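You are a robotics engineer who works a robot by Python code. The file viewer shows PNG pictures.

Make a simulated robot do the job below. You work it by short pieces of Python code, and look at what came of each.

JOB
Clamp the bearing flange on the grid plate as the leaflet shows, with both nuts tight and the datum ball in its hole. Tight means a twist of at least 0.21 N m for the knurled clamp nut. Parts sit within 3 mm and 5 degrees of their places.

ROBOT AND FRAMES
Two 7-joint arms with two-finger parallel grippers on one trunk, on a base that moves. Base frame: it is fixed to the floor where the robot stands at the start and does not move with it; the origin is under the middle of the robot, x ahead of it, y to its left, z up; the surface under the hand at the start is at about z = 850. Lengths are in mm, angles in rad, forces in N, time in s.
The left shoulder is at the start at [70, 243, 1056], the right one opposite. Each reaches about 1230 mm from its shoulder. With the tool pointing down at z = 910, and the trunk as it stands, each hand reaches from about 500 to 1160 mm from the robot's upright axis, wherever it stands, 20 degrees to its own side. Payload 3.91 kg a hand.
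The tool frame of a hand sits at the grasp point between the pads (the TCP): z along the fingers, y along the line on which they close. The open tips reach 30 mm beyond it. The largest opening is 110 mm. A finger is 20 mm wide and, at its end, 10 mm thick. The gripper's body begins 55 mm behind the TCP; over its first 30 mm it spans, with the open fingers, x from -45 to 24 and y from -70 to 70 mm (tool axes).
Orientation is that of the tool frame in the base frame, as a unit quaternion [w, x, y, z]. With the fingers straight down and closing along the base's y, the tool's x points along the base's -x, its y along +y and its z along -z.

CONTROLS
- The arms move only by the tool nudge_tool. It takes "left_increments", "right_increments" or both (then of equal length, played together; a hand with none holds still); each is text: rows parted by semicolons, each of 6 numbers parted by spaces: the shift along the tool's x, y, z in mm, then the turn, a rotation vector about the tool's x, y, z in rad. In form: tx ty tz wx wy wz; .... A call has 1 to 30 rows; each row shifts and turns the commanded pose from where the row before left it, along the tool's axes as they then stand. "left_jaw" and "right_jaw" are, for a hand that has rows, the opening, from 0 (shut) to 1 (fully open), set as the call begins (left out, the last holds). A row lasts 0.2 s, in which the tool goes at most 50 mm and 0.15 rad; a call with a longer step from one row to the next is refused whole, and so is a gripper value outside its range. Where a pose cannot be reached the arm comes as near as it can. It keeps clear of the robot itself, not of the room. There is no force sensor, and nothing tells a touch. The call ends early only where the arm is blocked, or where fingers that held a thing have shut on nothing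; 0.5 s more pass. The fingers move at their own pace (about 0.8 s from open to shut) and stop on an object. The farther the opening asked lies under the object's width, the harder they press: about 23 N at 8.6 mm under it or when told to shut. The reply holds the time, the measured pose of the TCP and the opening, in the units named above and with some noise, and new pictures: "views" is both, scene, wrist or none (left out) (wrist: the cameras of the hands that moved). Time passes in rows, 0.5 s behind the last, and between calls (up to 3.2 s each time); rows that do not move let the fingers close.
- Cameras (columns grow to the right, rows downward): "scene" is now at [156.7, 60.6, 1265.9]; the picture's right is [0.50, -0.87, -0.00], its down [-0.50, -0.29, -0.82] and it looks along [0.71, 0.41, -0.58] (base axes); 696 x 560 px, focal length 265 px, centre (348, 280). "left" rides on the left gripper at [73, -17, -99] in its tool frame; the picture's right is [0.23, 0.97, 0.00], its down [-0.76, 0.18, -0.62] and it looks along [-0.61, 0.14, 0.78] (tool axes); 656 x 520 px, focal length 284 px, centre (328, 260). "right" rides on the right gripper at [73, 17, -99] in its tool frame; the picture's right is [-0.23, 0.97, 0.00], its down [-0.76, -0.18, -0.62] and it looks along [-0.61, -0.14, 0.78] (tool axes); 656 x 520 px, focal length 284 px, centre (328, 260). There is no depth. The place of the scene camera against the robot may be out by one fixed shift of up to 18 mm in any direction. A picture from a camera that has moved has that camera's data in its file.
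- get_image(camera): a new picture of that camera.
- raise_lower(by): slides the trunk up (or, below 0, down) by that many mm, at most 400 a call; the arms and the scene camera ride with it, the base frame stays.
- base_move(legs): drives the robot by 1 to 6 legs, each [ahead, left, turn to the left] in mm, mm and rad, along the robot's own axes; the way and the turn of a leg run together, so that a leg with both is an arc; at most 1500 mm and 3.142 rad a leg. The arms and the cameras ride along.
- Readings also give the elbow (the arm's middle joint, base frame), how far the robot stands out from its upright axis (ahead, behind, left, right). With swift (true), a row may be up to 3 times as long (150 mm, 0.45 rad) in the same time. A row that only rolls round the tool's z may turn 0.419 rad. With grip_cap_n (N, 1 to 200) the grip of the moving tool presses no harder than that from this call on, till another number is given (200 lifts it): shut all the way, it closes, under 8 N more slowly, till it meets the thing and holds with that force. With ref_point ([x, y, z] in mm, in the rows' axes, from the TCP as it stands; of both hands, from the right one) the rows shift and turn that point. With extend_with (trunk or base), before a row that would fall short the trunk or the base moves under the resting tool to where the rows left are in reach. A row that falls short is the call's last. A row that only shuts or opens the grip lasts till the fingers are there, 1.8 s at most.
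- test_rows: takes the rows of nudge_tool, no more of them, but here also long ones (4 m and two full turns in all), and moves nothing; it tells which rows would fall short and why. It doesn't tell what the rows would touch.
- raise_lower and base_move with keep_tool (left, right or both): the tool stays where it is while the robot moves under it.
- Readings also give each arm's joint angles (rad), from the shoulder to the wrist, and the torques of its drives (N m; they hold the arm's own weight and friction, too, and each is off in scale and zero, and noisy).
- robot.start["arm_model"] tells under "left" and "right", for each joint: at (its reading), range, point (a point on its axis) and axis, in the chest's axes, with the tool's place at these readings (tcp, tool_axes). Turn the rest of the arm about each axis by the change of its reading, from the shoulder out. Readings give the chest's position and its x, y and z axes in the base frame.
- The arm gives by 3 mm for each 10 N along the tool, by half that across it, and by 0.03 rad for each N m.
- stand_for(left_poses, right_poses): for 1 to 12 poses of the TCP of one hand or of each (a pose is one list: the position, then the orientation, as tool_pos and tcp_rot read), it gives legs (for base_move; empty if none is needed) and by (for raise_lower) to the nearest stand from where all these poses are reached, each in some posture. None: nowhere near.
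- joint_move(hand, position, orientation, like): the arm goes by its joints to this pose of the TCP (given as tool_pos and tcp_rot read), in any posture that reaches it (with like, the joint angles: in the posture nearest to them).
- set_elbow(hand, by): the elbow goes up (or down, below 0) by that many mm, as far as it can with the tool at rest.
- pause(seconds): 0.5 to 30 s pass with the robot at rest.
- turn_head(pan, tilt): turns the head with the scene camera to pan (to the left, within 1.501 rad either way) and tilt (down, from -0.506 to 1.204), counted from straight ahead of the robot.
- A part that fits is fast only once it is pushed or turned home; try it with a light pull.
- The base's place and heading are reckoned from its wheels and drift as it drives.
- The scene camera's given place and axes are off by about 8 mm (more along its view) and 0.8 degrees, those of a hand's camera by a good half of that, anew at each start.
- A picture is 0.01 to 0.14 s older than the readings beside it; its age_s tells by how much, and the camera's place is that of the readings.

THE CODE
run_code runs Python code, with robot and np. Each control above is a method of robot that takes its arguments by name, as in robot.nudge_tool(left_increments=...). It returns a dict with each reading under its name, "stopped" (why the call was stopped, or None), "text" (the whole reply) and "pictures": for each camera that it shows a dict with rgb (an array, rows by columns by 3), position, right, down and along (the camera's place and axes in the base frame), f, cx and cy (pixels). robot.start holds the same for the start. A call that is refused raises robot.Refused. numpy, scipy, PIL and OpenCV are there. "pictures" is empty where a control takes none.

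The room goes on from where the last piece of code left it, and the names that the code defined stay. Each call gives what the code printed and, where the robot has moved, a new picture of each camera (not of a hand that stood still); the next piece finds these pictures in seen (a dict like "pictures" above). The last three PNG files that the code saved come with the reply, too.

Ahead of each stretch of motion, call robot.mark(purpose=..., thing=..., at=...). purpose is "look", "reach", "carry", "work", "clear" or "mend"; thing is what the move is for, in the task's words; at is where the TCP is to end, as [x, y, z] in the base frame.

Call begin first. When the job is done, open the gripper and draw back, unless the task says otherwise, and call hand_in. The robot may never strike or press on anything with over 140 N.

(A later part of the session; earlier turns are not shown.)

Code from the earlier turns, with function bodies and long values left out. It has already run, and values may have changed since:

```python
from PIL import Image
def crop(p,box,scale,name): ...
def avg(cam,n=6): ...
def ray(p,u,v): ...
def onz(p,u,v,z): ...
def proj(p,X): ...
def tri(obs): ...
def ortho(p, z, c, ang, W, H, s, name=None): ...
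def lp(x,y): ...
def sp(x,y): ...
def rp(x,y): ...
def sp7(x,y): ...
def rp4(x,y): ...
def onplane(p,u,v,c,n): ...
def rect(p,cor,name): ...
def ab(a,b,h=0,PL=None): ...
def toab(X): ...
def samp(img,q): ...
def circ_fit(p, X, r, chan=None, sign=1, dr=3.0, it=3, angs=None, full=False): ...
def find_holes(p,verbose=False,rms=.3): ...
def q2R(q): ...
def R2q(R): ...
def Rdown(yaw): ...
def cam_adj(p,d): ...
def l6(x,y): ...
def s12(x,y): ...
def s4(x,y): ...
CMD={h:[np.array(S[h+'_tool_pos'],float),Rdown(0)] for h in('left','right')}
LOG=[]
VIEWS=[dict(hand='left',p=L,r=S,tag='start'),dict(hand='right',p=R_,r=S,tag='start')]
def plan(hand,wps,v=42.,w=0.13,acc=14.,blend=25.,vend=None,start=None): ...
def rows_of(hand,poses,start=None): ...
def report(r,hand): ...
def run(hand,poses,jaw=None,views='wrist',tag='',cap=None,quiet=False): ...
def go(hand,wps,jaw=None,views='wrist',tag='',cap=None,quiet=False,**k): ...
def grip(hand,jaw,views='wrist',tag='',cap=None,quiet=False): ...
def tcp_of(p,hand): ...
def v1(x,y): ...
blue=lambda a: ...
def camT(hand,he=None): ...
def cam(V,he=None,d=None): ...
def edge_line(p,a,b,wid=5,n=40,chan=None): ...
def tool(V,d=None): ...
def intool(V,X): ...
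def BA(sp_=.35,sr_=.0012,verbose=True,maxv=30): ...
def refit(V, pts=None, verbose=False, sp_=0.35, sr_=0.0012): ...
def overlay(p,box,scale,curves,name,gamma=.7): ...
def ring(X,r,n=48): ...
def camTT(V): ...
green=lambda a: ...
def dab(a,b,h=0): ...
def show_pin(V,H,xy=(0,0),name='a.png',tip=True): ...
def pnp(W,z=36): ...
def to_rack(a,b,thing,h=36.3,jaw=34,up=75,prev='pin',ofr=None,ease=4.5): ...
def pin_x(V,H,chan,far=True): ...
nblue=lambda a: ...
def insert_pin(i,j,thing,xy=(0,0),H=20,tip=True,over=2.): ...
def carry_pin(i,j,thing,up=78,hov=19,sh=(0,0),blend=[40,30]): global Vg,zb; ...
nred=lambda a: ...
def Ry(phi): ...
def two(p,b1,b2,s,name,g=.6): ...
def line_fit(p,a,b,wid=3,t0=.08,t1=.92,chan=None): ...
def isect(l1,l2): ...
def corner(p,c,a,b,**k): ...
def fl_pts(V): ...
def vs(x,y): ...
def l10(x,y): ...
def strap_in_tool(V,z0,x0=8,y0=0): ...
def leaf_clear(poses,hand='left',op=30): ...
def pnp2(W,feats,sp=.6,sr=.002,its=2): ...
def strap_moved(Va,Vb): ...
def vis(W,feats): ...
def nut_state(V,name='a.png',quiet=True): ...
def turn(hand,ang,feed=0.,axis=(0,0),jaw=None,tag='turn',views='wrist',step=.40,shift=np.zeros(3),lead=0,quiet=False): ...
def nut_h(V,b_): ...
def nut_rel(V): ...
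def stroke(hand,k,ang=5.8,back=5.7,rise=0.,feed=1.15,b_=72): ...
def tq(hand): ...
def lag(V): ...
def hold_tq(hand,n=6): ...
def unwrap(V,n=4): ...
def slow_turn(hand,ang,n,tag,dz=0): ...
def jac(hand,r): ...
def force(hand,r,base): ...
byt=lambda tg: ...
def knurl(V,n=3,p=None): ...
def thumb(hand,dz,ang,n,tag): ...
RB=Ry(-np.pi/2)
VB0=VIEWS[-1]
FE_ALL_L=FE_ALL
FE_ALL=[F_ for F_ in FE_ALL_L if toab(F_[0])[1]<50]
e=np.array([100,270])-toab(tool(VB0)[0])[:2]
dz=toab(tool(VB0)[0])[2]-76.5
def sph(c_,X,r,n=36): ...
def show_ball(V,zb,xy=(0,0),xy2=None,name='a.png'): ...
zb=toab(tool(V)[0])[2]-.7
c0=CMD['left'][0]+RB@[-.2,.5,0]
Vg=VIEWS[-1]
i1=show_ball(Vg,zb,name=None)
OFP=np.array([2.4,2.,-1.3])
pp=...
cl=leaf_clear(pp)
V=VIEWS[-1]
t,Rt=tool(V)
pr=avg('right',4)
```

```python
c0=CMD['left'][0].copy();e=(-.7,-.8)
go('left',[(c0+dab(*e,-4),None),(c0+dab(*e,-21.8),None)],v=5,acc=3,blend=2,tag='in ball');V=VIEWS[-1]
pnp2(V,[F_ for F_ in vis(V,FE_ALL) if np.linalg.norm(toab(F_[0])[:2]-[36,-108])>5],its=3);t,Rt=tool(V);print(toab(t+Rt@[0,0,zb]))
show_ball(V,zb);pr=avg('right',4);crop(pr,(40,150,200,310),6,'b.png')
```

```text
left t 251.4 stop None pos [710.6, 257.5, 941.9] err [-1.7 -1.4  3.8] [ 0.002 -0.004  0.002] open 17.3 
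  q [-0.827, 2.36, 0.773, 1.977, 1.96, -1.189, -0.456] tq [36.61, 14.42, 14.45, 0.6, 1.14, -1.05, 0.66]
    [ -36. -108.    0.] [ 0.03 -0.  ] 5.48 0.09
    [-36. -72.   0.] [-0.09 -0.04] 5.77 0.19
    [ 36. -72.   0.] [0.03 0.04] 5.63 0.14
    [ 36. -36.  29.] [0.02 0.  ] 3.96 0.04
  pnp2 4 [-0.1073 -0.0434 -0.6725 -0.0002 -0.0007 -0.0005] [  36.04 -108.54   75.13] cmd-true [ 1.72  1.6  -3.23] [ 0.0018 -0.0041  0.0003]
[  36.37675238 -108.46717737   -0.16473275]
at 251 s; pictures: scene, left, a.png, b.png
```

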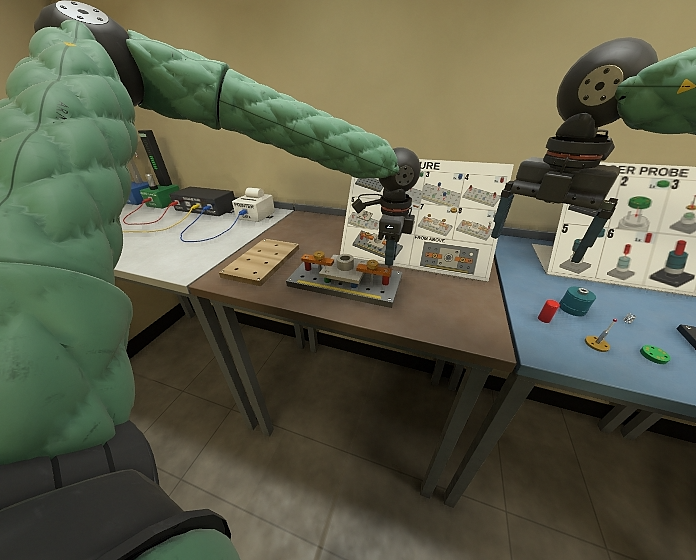

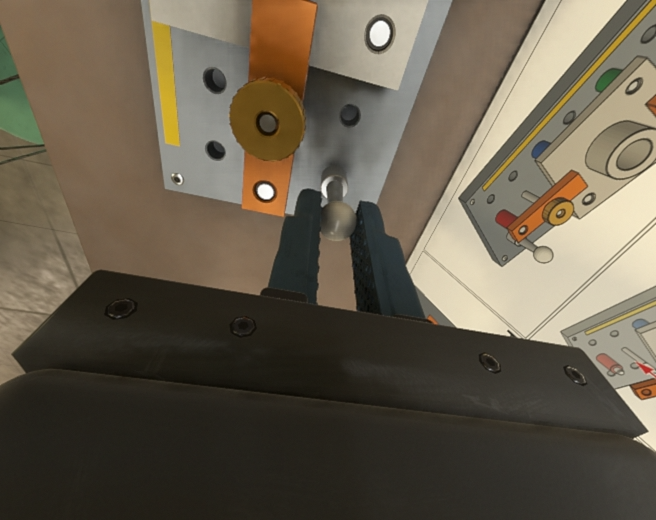

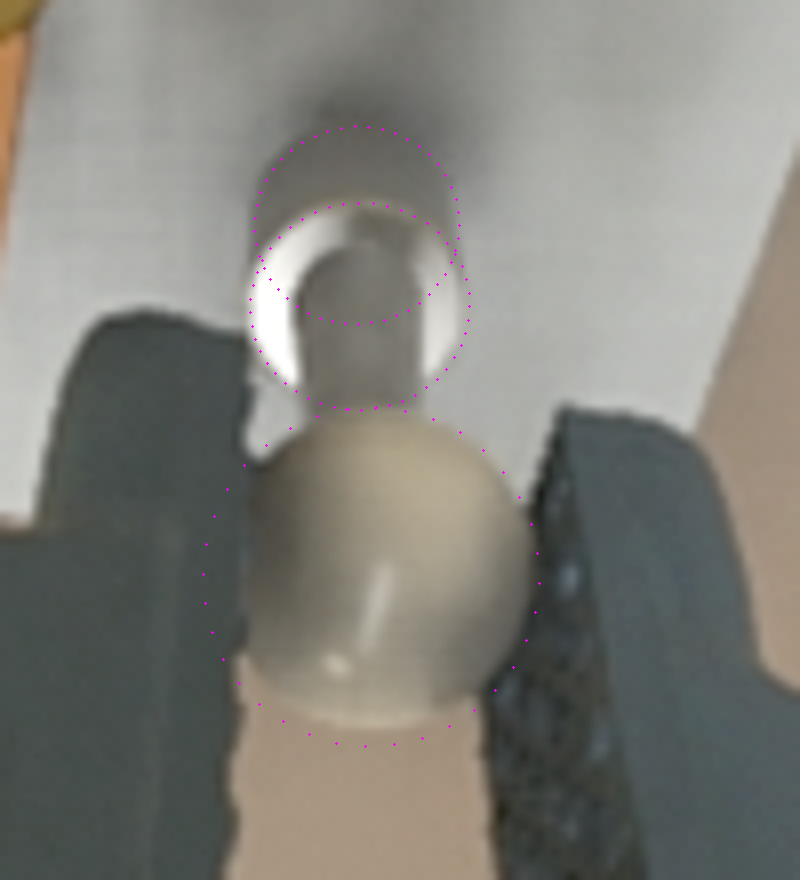

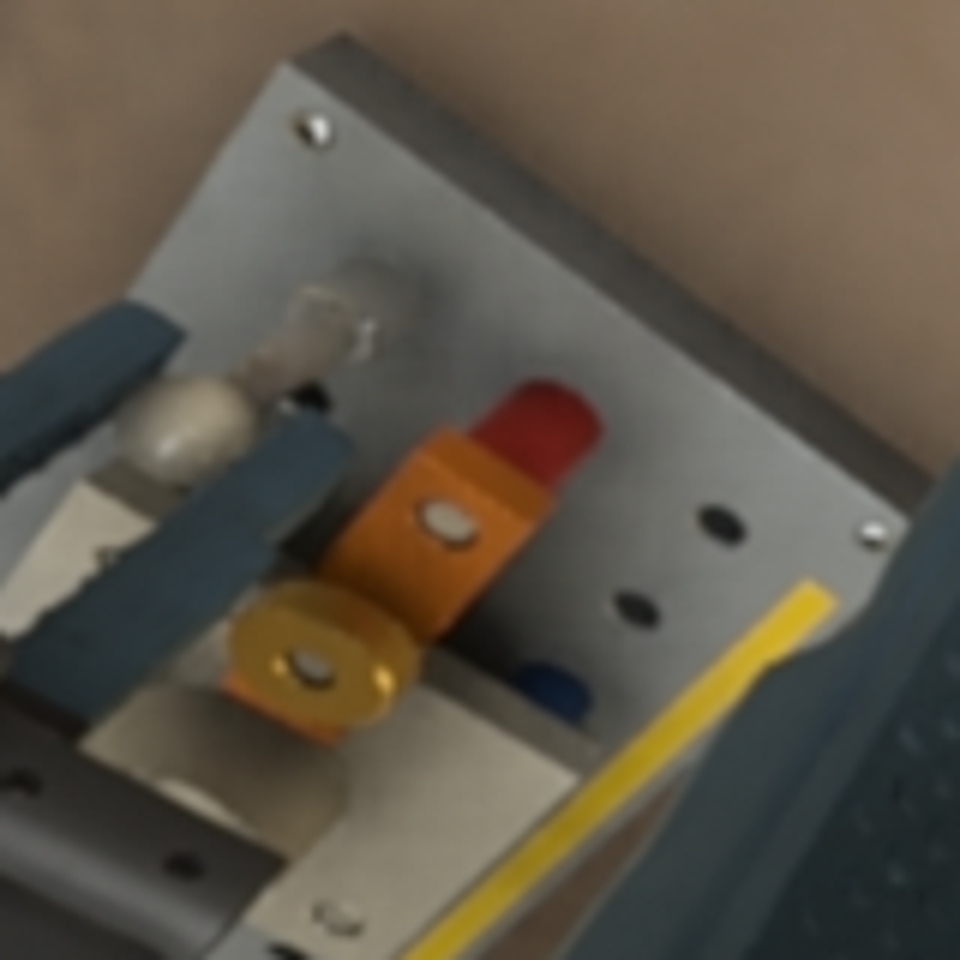

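```python
robot.mark(purpose='work',thing='datum ball: press home',at=list(ab(36,-108,75)))
c0=CMD['left'][0].copy();FB=[F_ for F_ in FE_ALL_L if np.linalg.norm(toab(F_[0])[:2]-[36,-108])>5]
run('left',[(c0+dab(-.2,.3,z),RB) for z in(-1.5,-2.5)],tag='press ball');V=VIEWS[-1];pnp2(V,vis(V,FB),its=3);t,Rt=tool(V);print(toab(t+Rt@[0,0,zb]))
robot.mark(purpose='clear',thing='datum ball',at=list(ab(-10,30,235)))
run('left',[(c0+dab(-.2,.3,z),RB) for z in(0,1.2,1.2)],jaw=28,tag='released ball',quiet=True)
pp=plan('left',[(CMD['left'][0]+[0,0,70],RB),(ab(-10,30,235),Ry(-.9))],blend=35)
cl=leaf_clear(pp,op=110);print(cl,robot.test_rows(left_increments=rows_of('left',pp))['text']);assert cl.min()>20
k=next(i for i,p_ in enumerate(pp) if toab(p_[0])[2]>115)+1
run('left',pp[:k],views=None,quiet=True);run('left',pp[k:],jaw=110,tag='final');V=VIEWS[-1]
V['p']=dict(V['p'],rgb=avg('left',4)['rgb']);pnp2(V,vis(V,FB),its=3);c_=cam(V)
cv=[sph(c_,ab(36,-108,54),9.2),ring(ab(36,-108,1),8,24),ring(ab(0,0,56.6),22),ring(ab(0,72,55.5),14,30),ring(ab(0,-72,55.5),14,30)]+[np.array([ab(a,b*sg,39.7) for b in np.arange(34,121,6)]) for a in(-11,11) for sg in(-1,1)]+[np.array([ab(a,52*sg,30.7) for a in np.arange(-50,51,5)]) for sg in(-1,1)]
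q=proj(c_,[ab(a,b,h) for a in(-70,70) for b in(-145,145) for h in(0,60)]);box=(max(0,int(q[:,0].min())),max(0,int(q[:,1].min())),min(656,int(q[:,0].max())),min(520,int(q[:,1].max())))
overlay(c_,box,4,cv,'a.png',gamma=.9)
s_=avg('scene',5);crop(s_,(280,230,410,320),10,'b.png');pr=avg('right',4);crop(pr,(0,140,210,340),5,'c.png')
```

```text
left t 252.2 stop None pos [710.4, 257.7, 941.8] err [-1.6 -1.5  6.2] [-0.001 -0.004  0.002] open 17.3 
  q [-0.829, 2.36, 0.773, 1.976, 1.962, -1.187, -0.459] tq [30.23, 15.3, 10.8, 1.16, 0.7, -1.43, 0.72]
    [ -36. -108.    0.] [0.05 0.01] 5.47 0.1
    [-36. -72.   0.] [-0.1 -0.1] 5.76 0.16
    [ 36. -72.   0.] [-0.01  0.08] 5.63 0.16
    [ 36. -36.  29.] [0.05 0.01] 3.94 0.03
  pnp2 4 [-0.7976 -0.3726 -0.6304 -0.0003 -0.0005 -0.0011] [  35.78 -108.32   75.13] cmd-true [ 1.77  1.69 -5.73] [-0.001  -0.0047  0.0004]
[  36.11377924 -108.45915689   -0.17081366]
[ 30.  40.  58.  76.  91. 108. 125. 140. 149. 152.] every row is in reach
left t 255.8 stop None pos [636.6, 381.1, 1102.8] err [-1.2 -2.8  1.6] [0.003 0.003 0.001] open 109.6 
  q [-0.447, 2.14, 0.668, 2.009, 2.084, -1.482, 0.026] tq [27.21, 27.93, 15.78, -2.37, 0.59, -0.92, 0.56]
    [ -36. -108.    0.] [ 0.01 -0.01] 5.23 0.11
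    [-36. -72.   0.] [-0.07  0.09] 5.42 0.18
    [-36.  72.   0.] [-0.18  0.05] 5.74 0.15
    [-36. 108.   0.] [-0.08 -0.01] 5.74 0.09
    [ 36. -72.   0.] [-0.03  0.1 ] 5.38 0.19
    [36. 72.  0.] [-0.01  0.1 ] 5.67 0.22
    [ 36. 108.   0.] [-0.1  -0.02] 5.58 0.12
    [-36.  36.  29.] [ 0.35 -0.1 ] 4.0 0.13
    [ 36. -36.  29.] [ 0.19 -0.36] 3.85 0.16
  pnp2 9 [ 0.1441  0.1946 -0.2541  0.0004 -0.0012 -0.0013] [-11.95  28.56 236.45] cmd-true [ 1.62  1.8  -1.45] [0.0031 0.0017 0.0007]
at 256 s; pictures: scene, left, a.png, b.png, c.png
```

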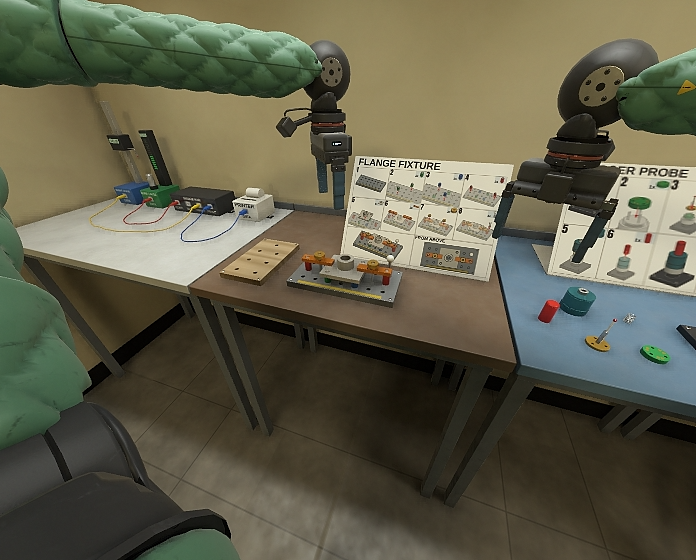

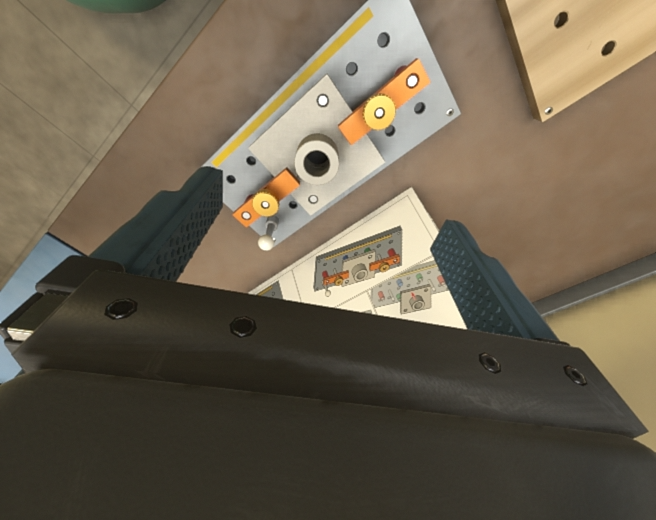

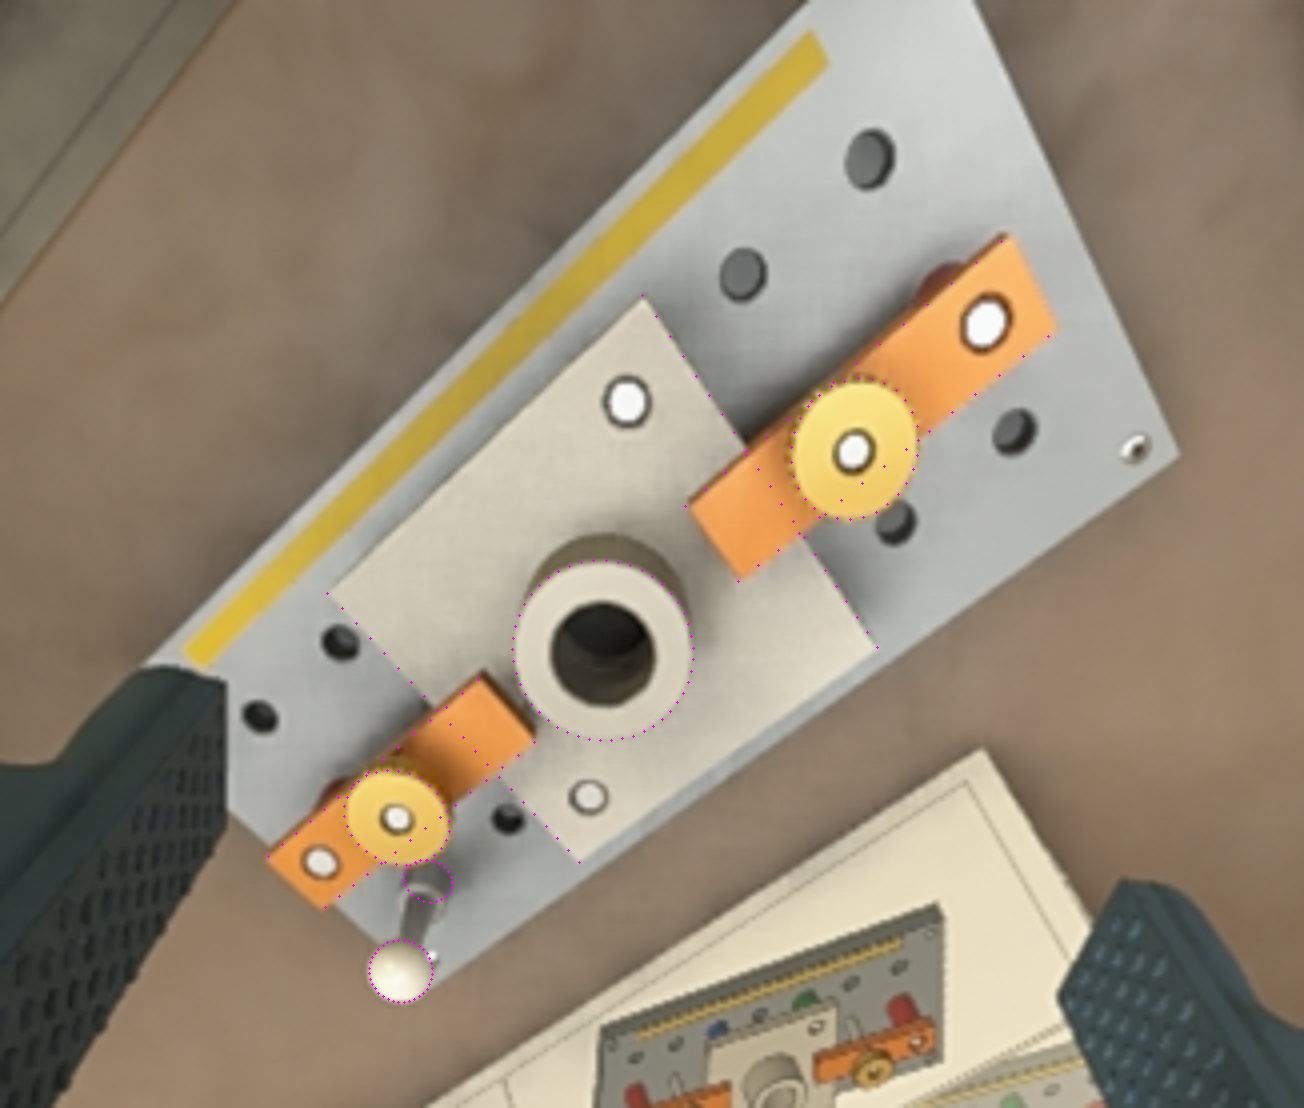

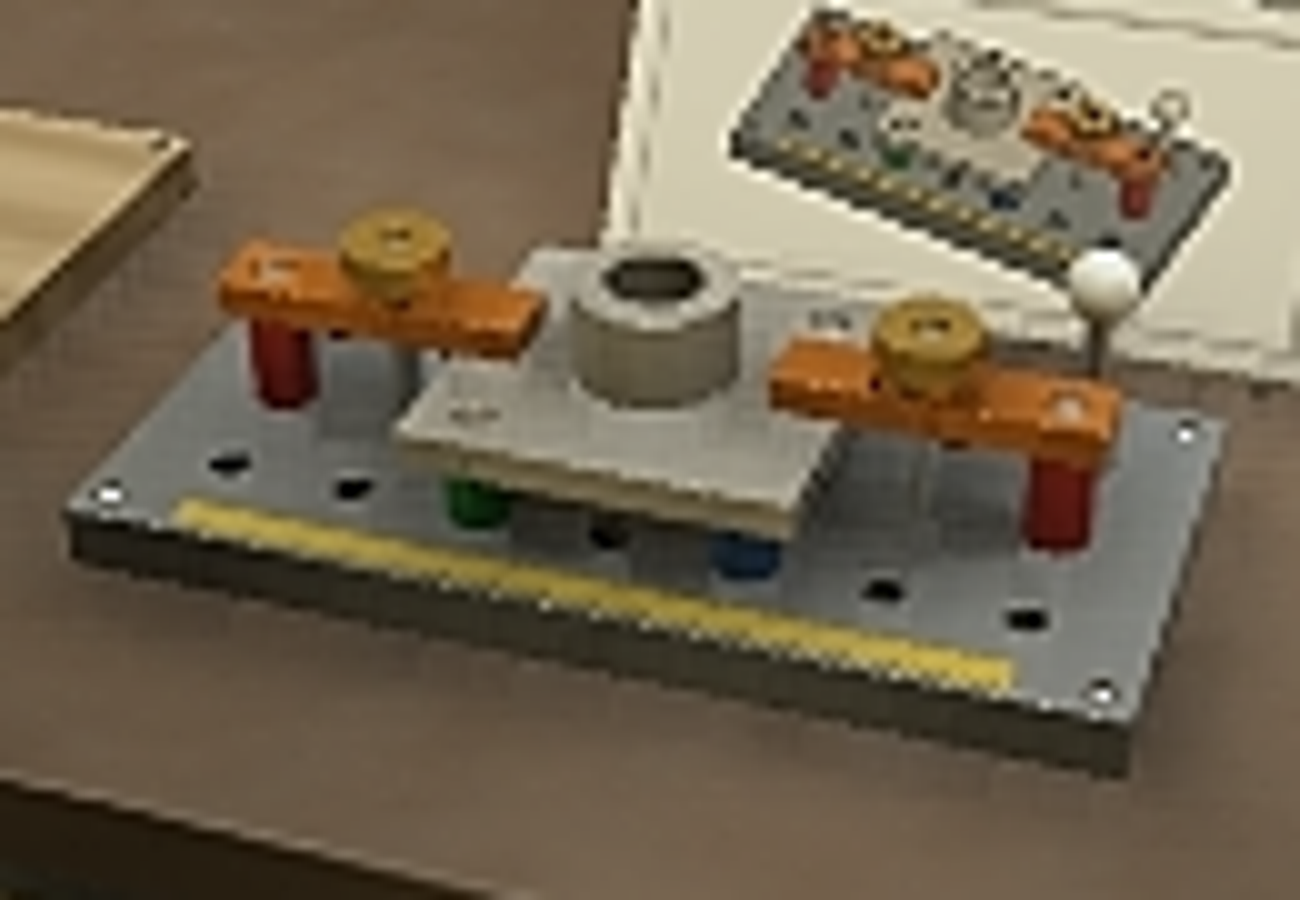

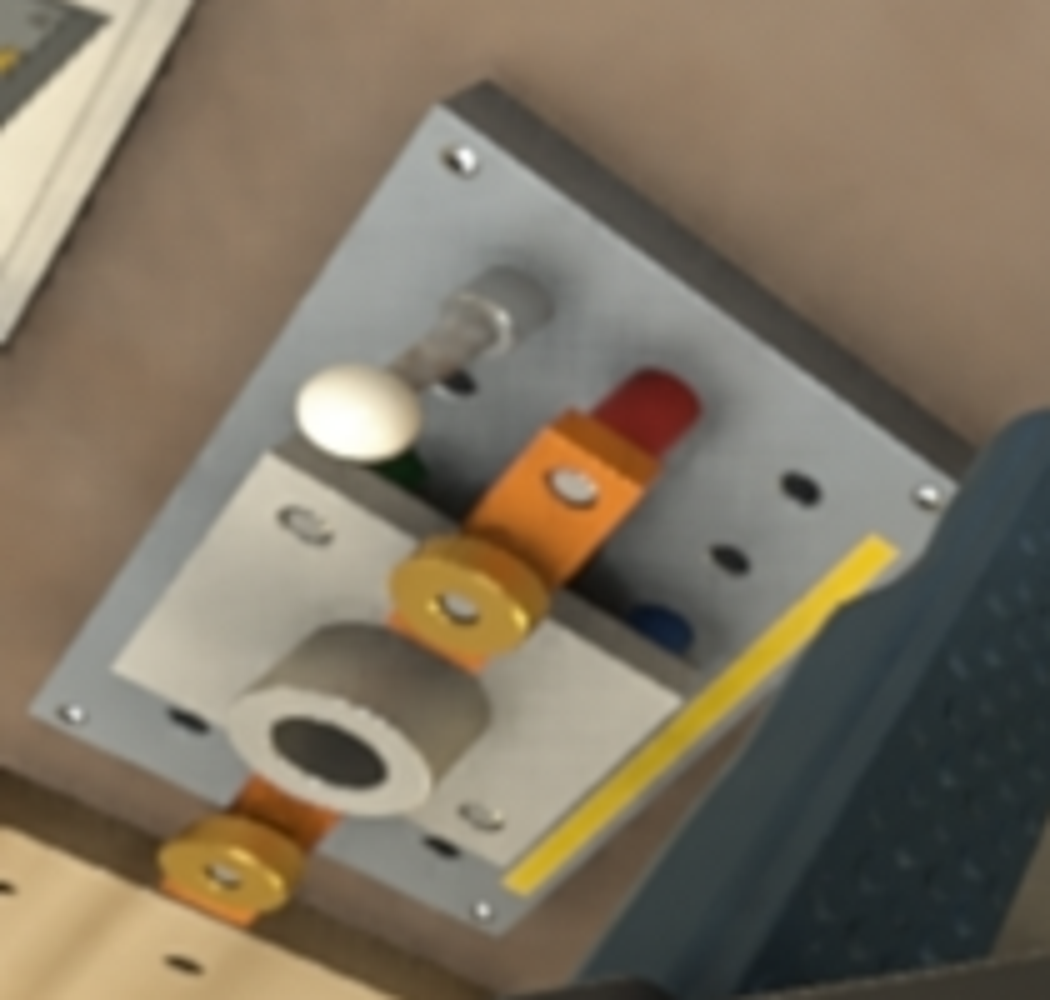

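Request:
hand_in()

```text
Handed in.
```

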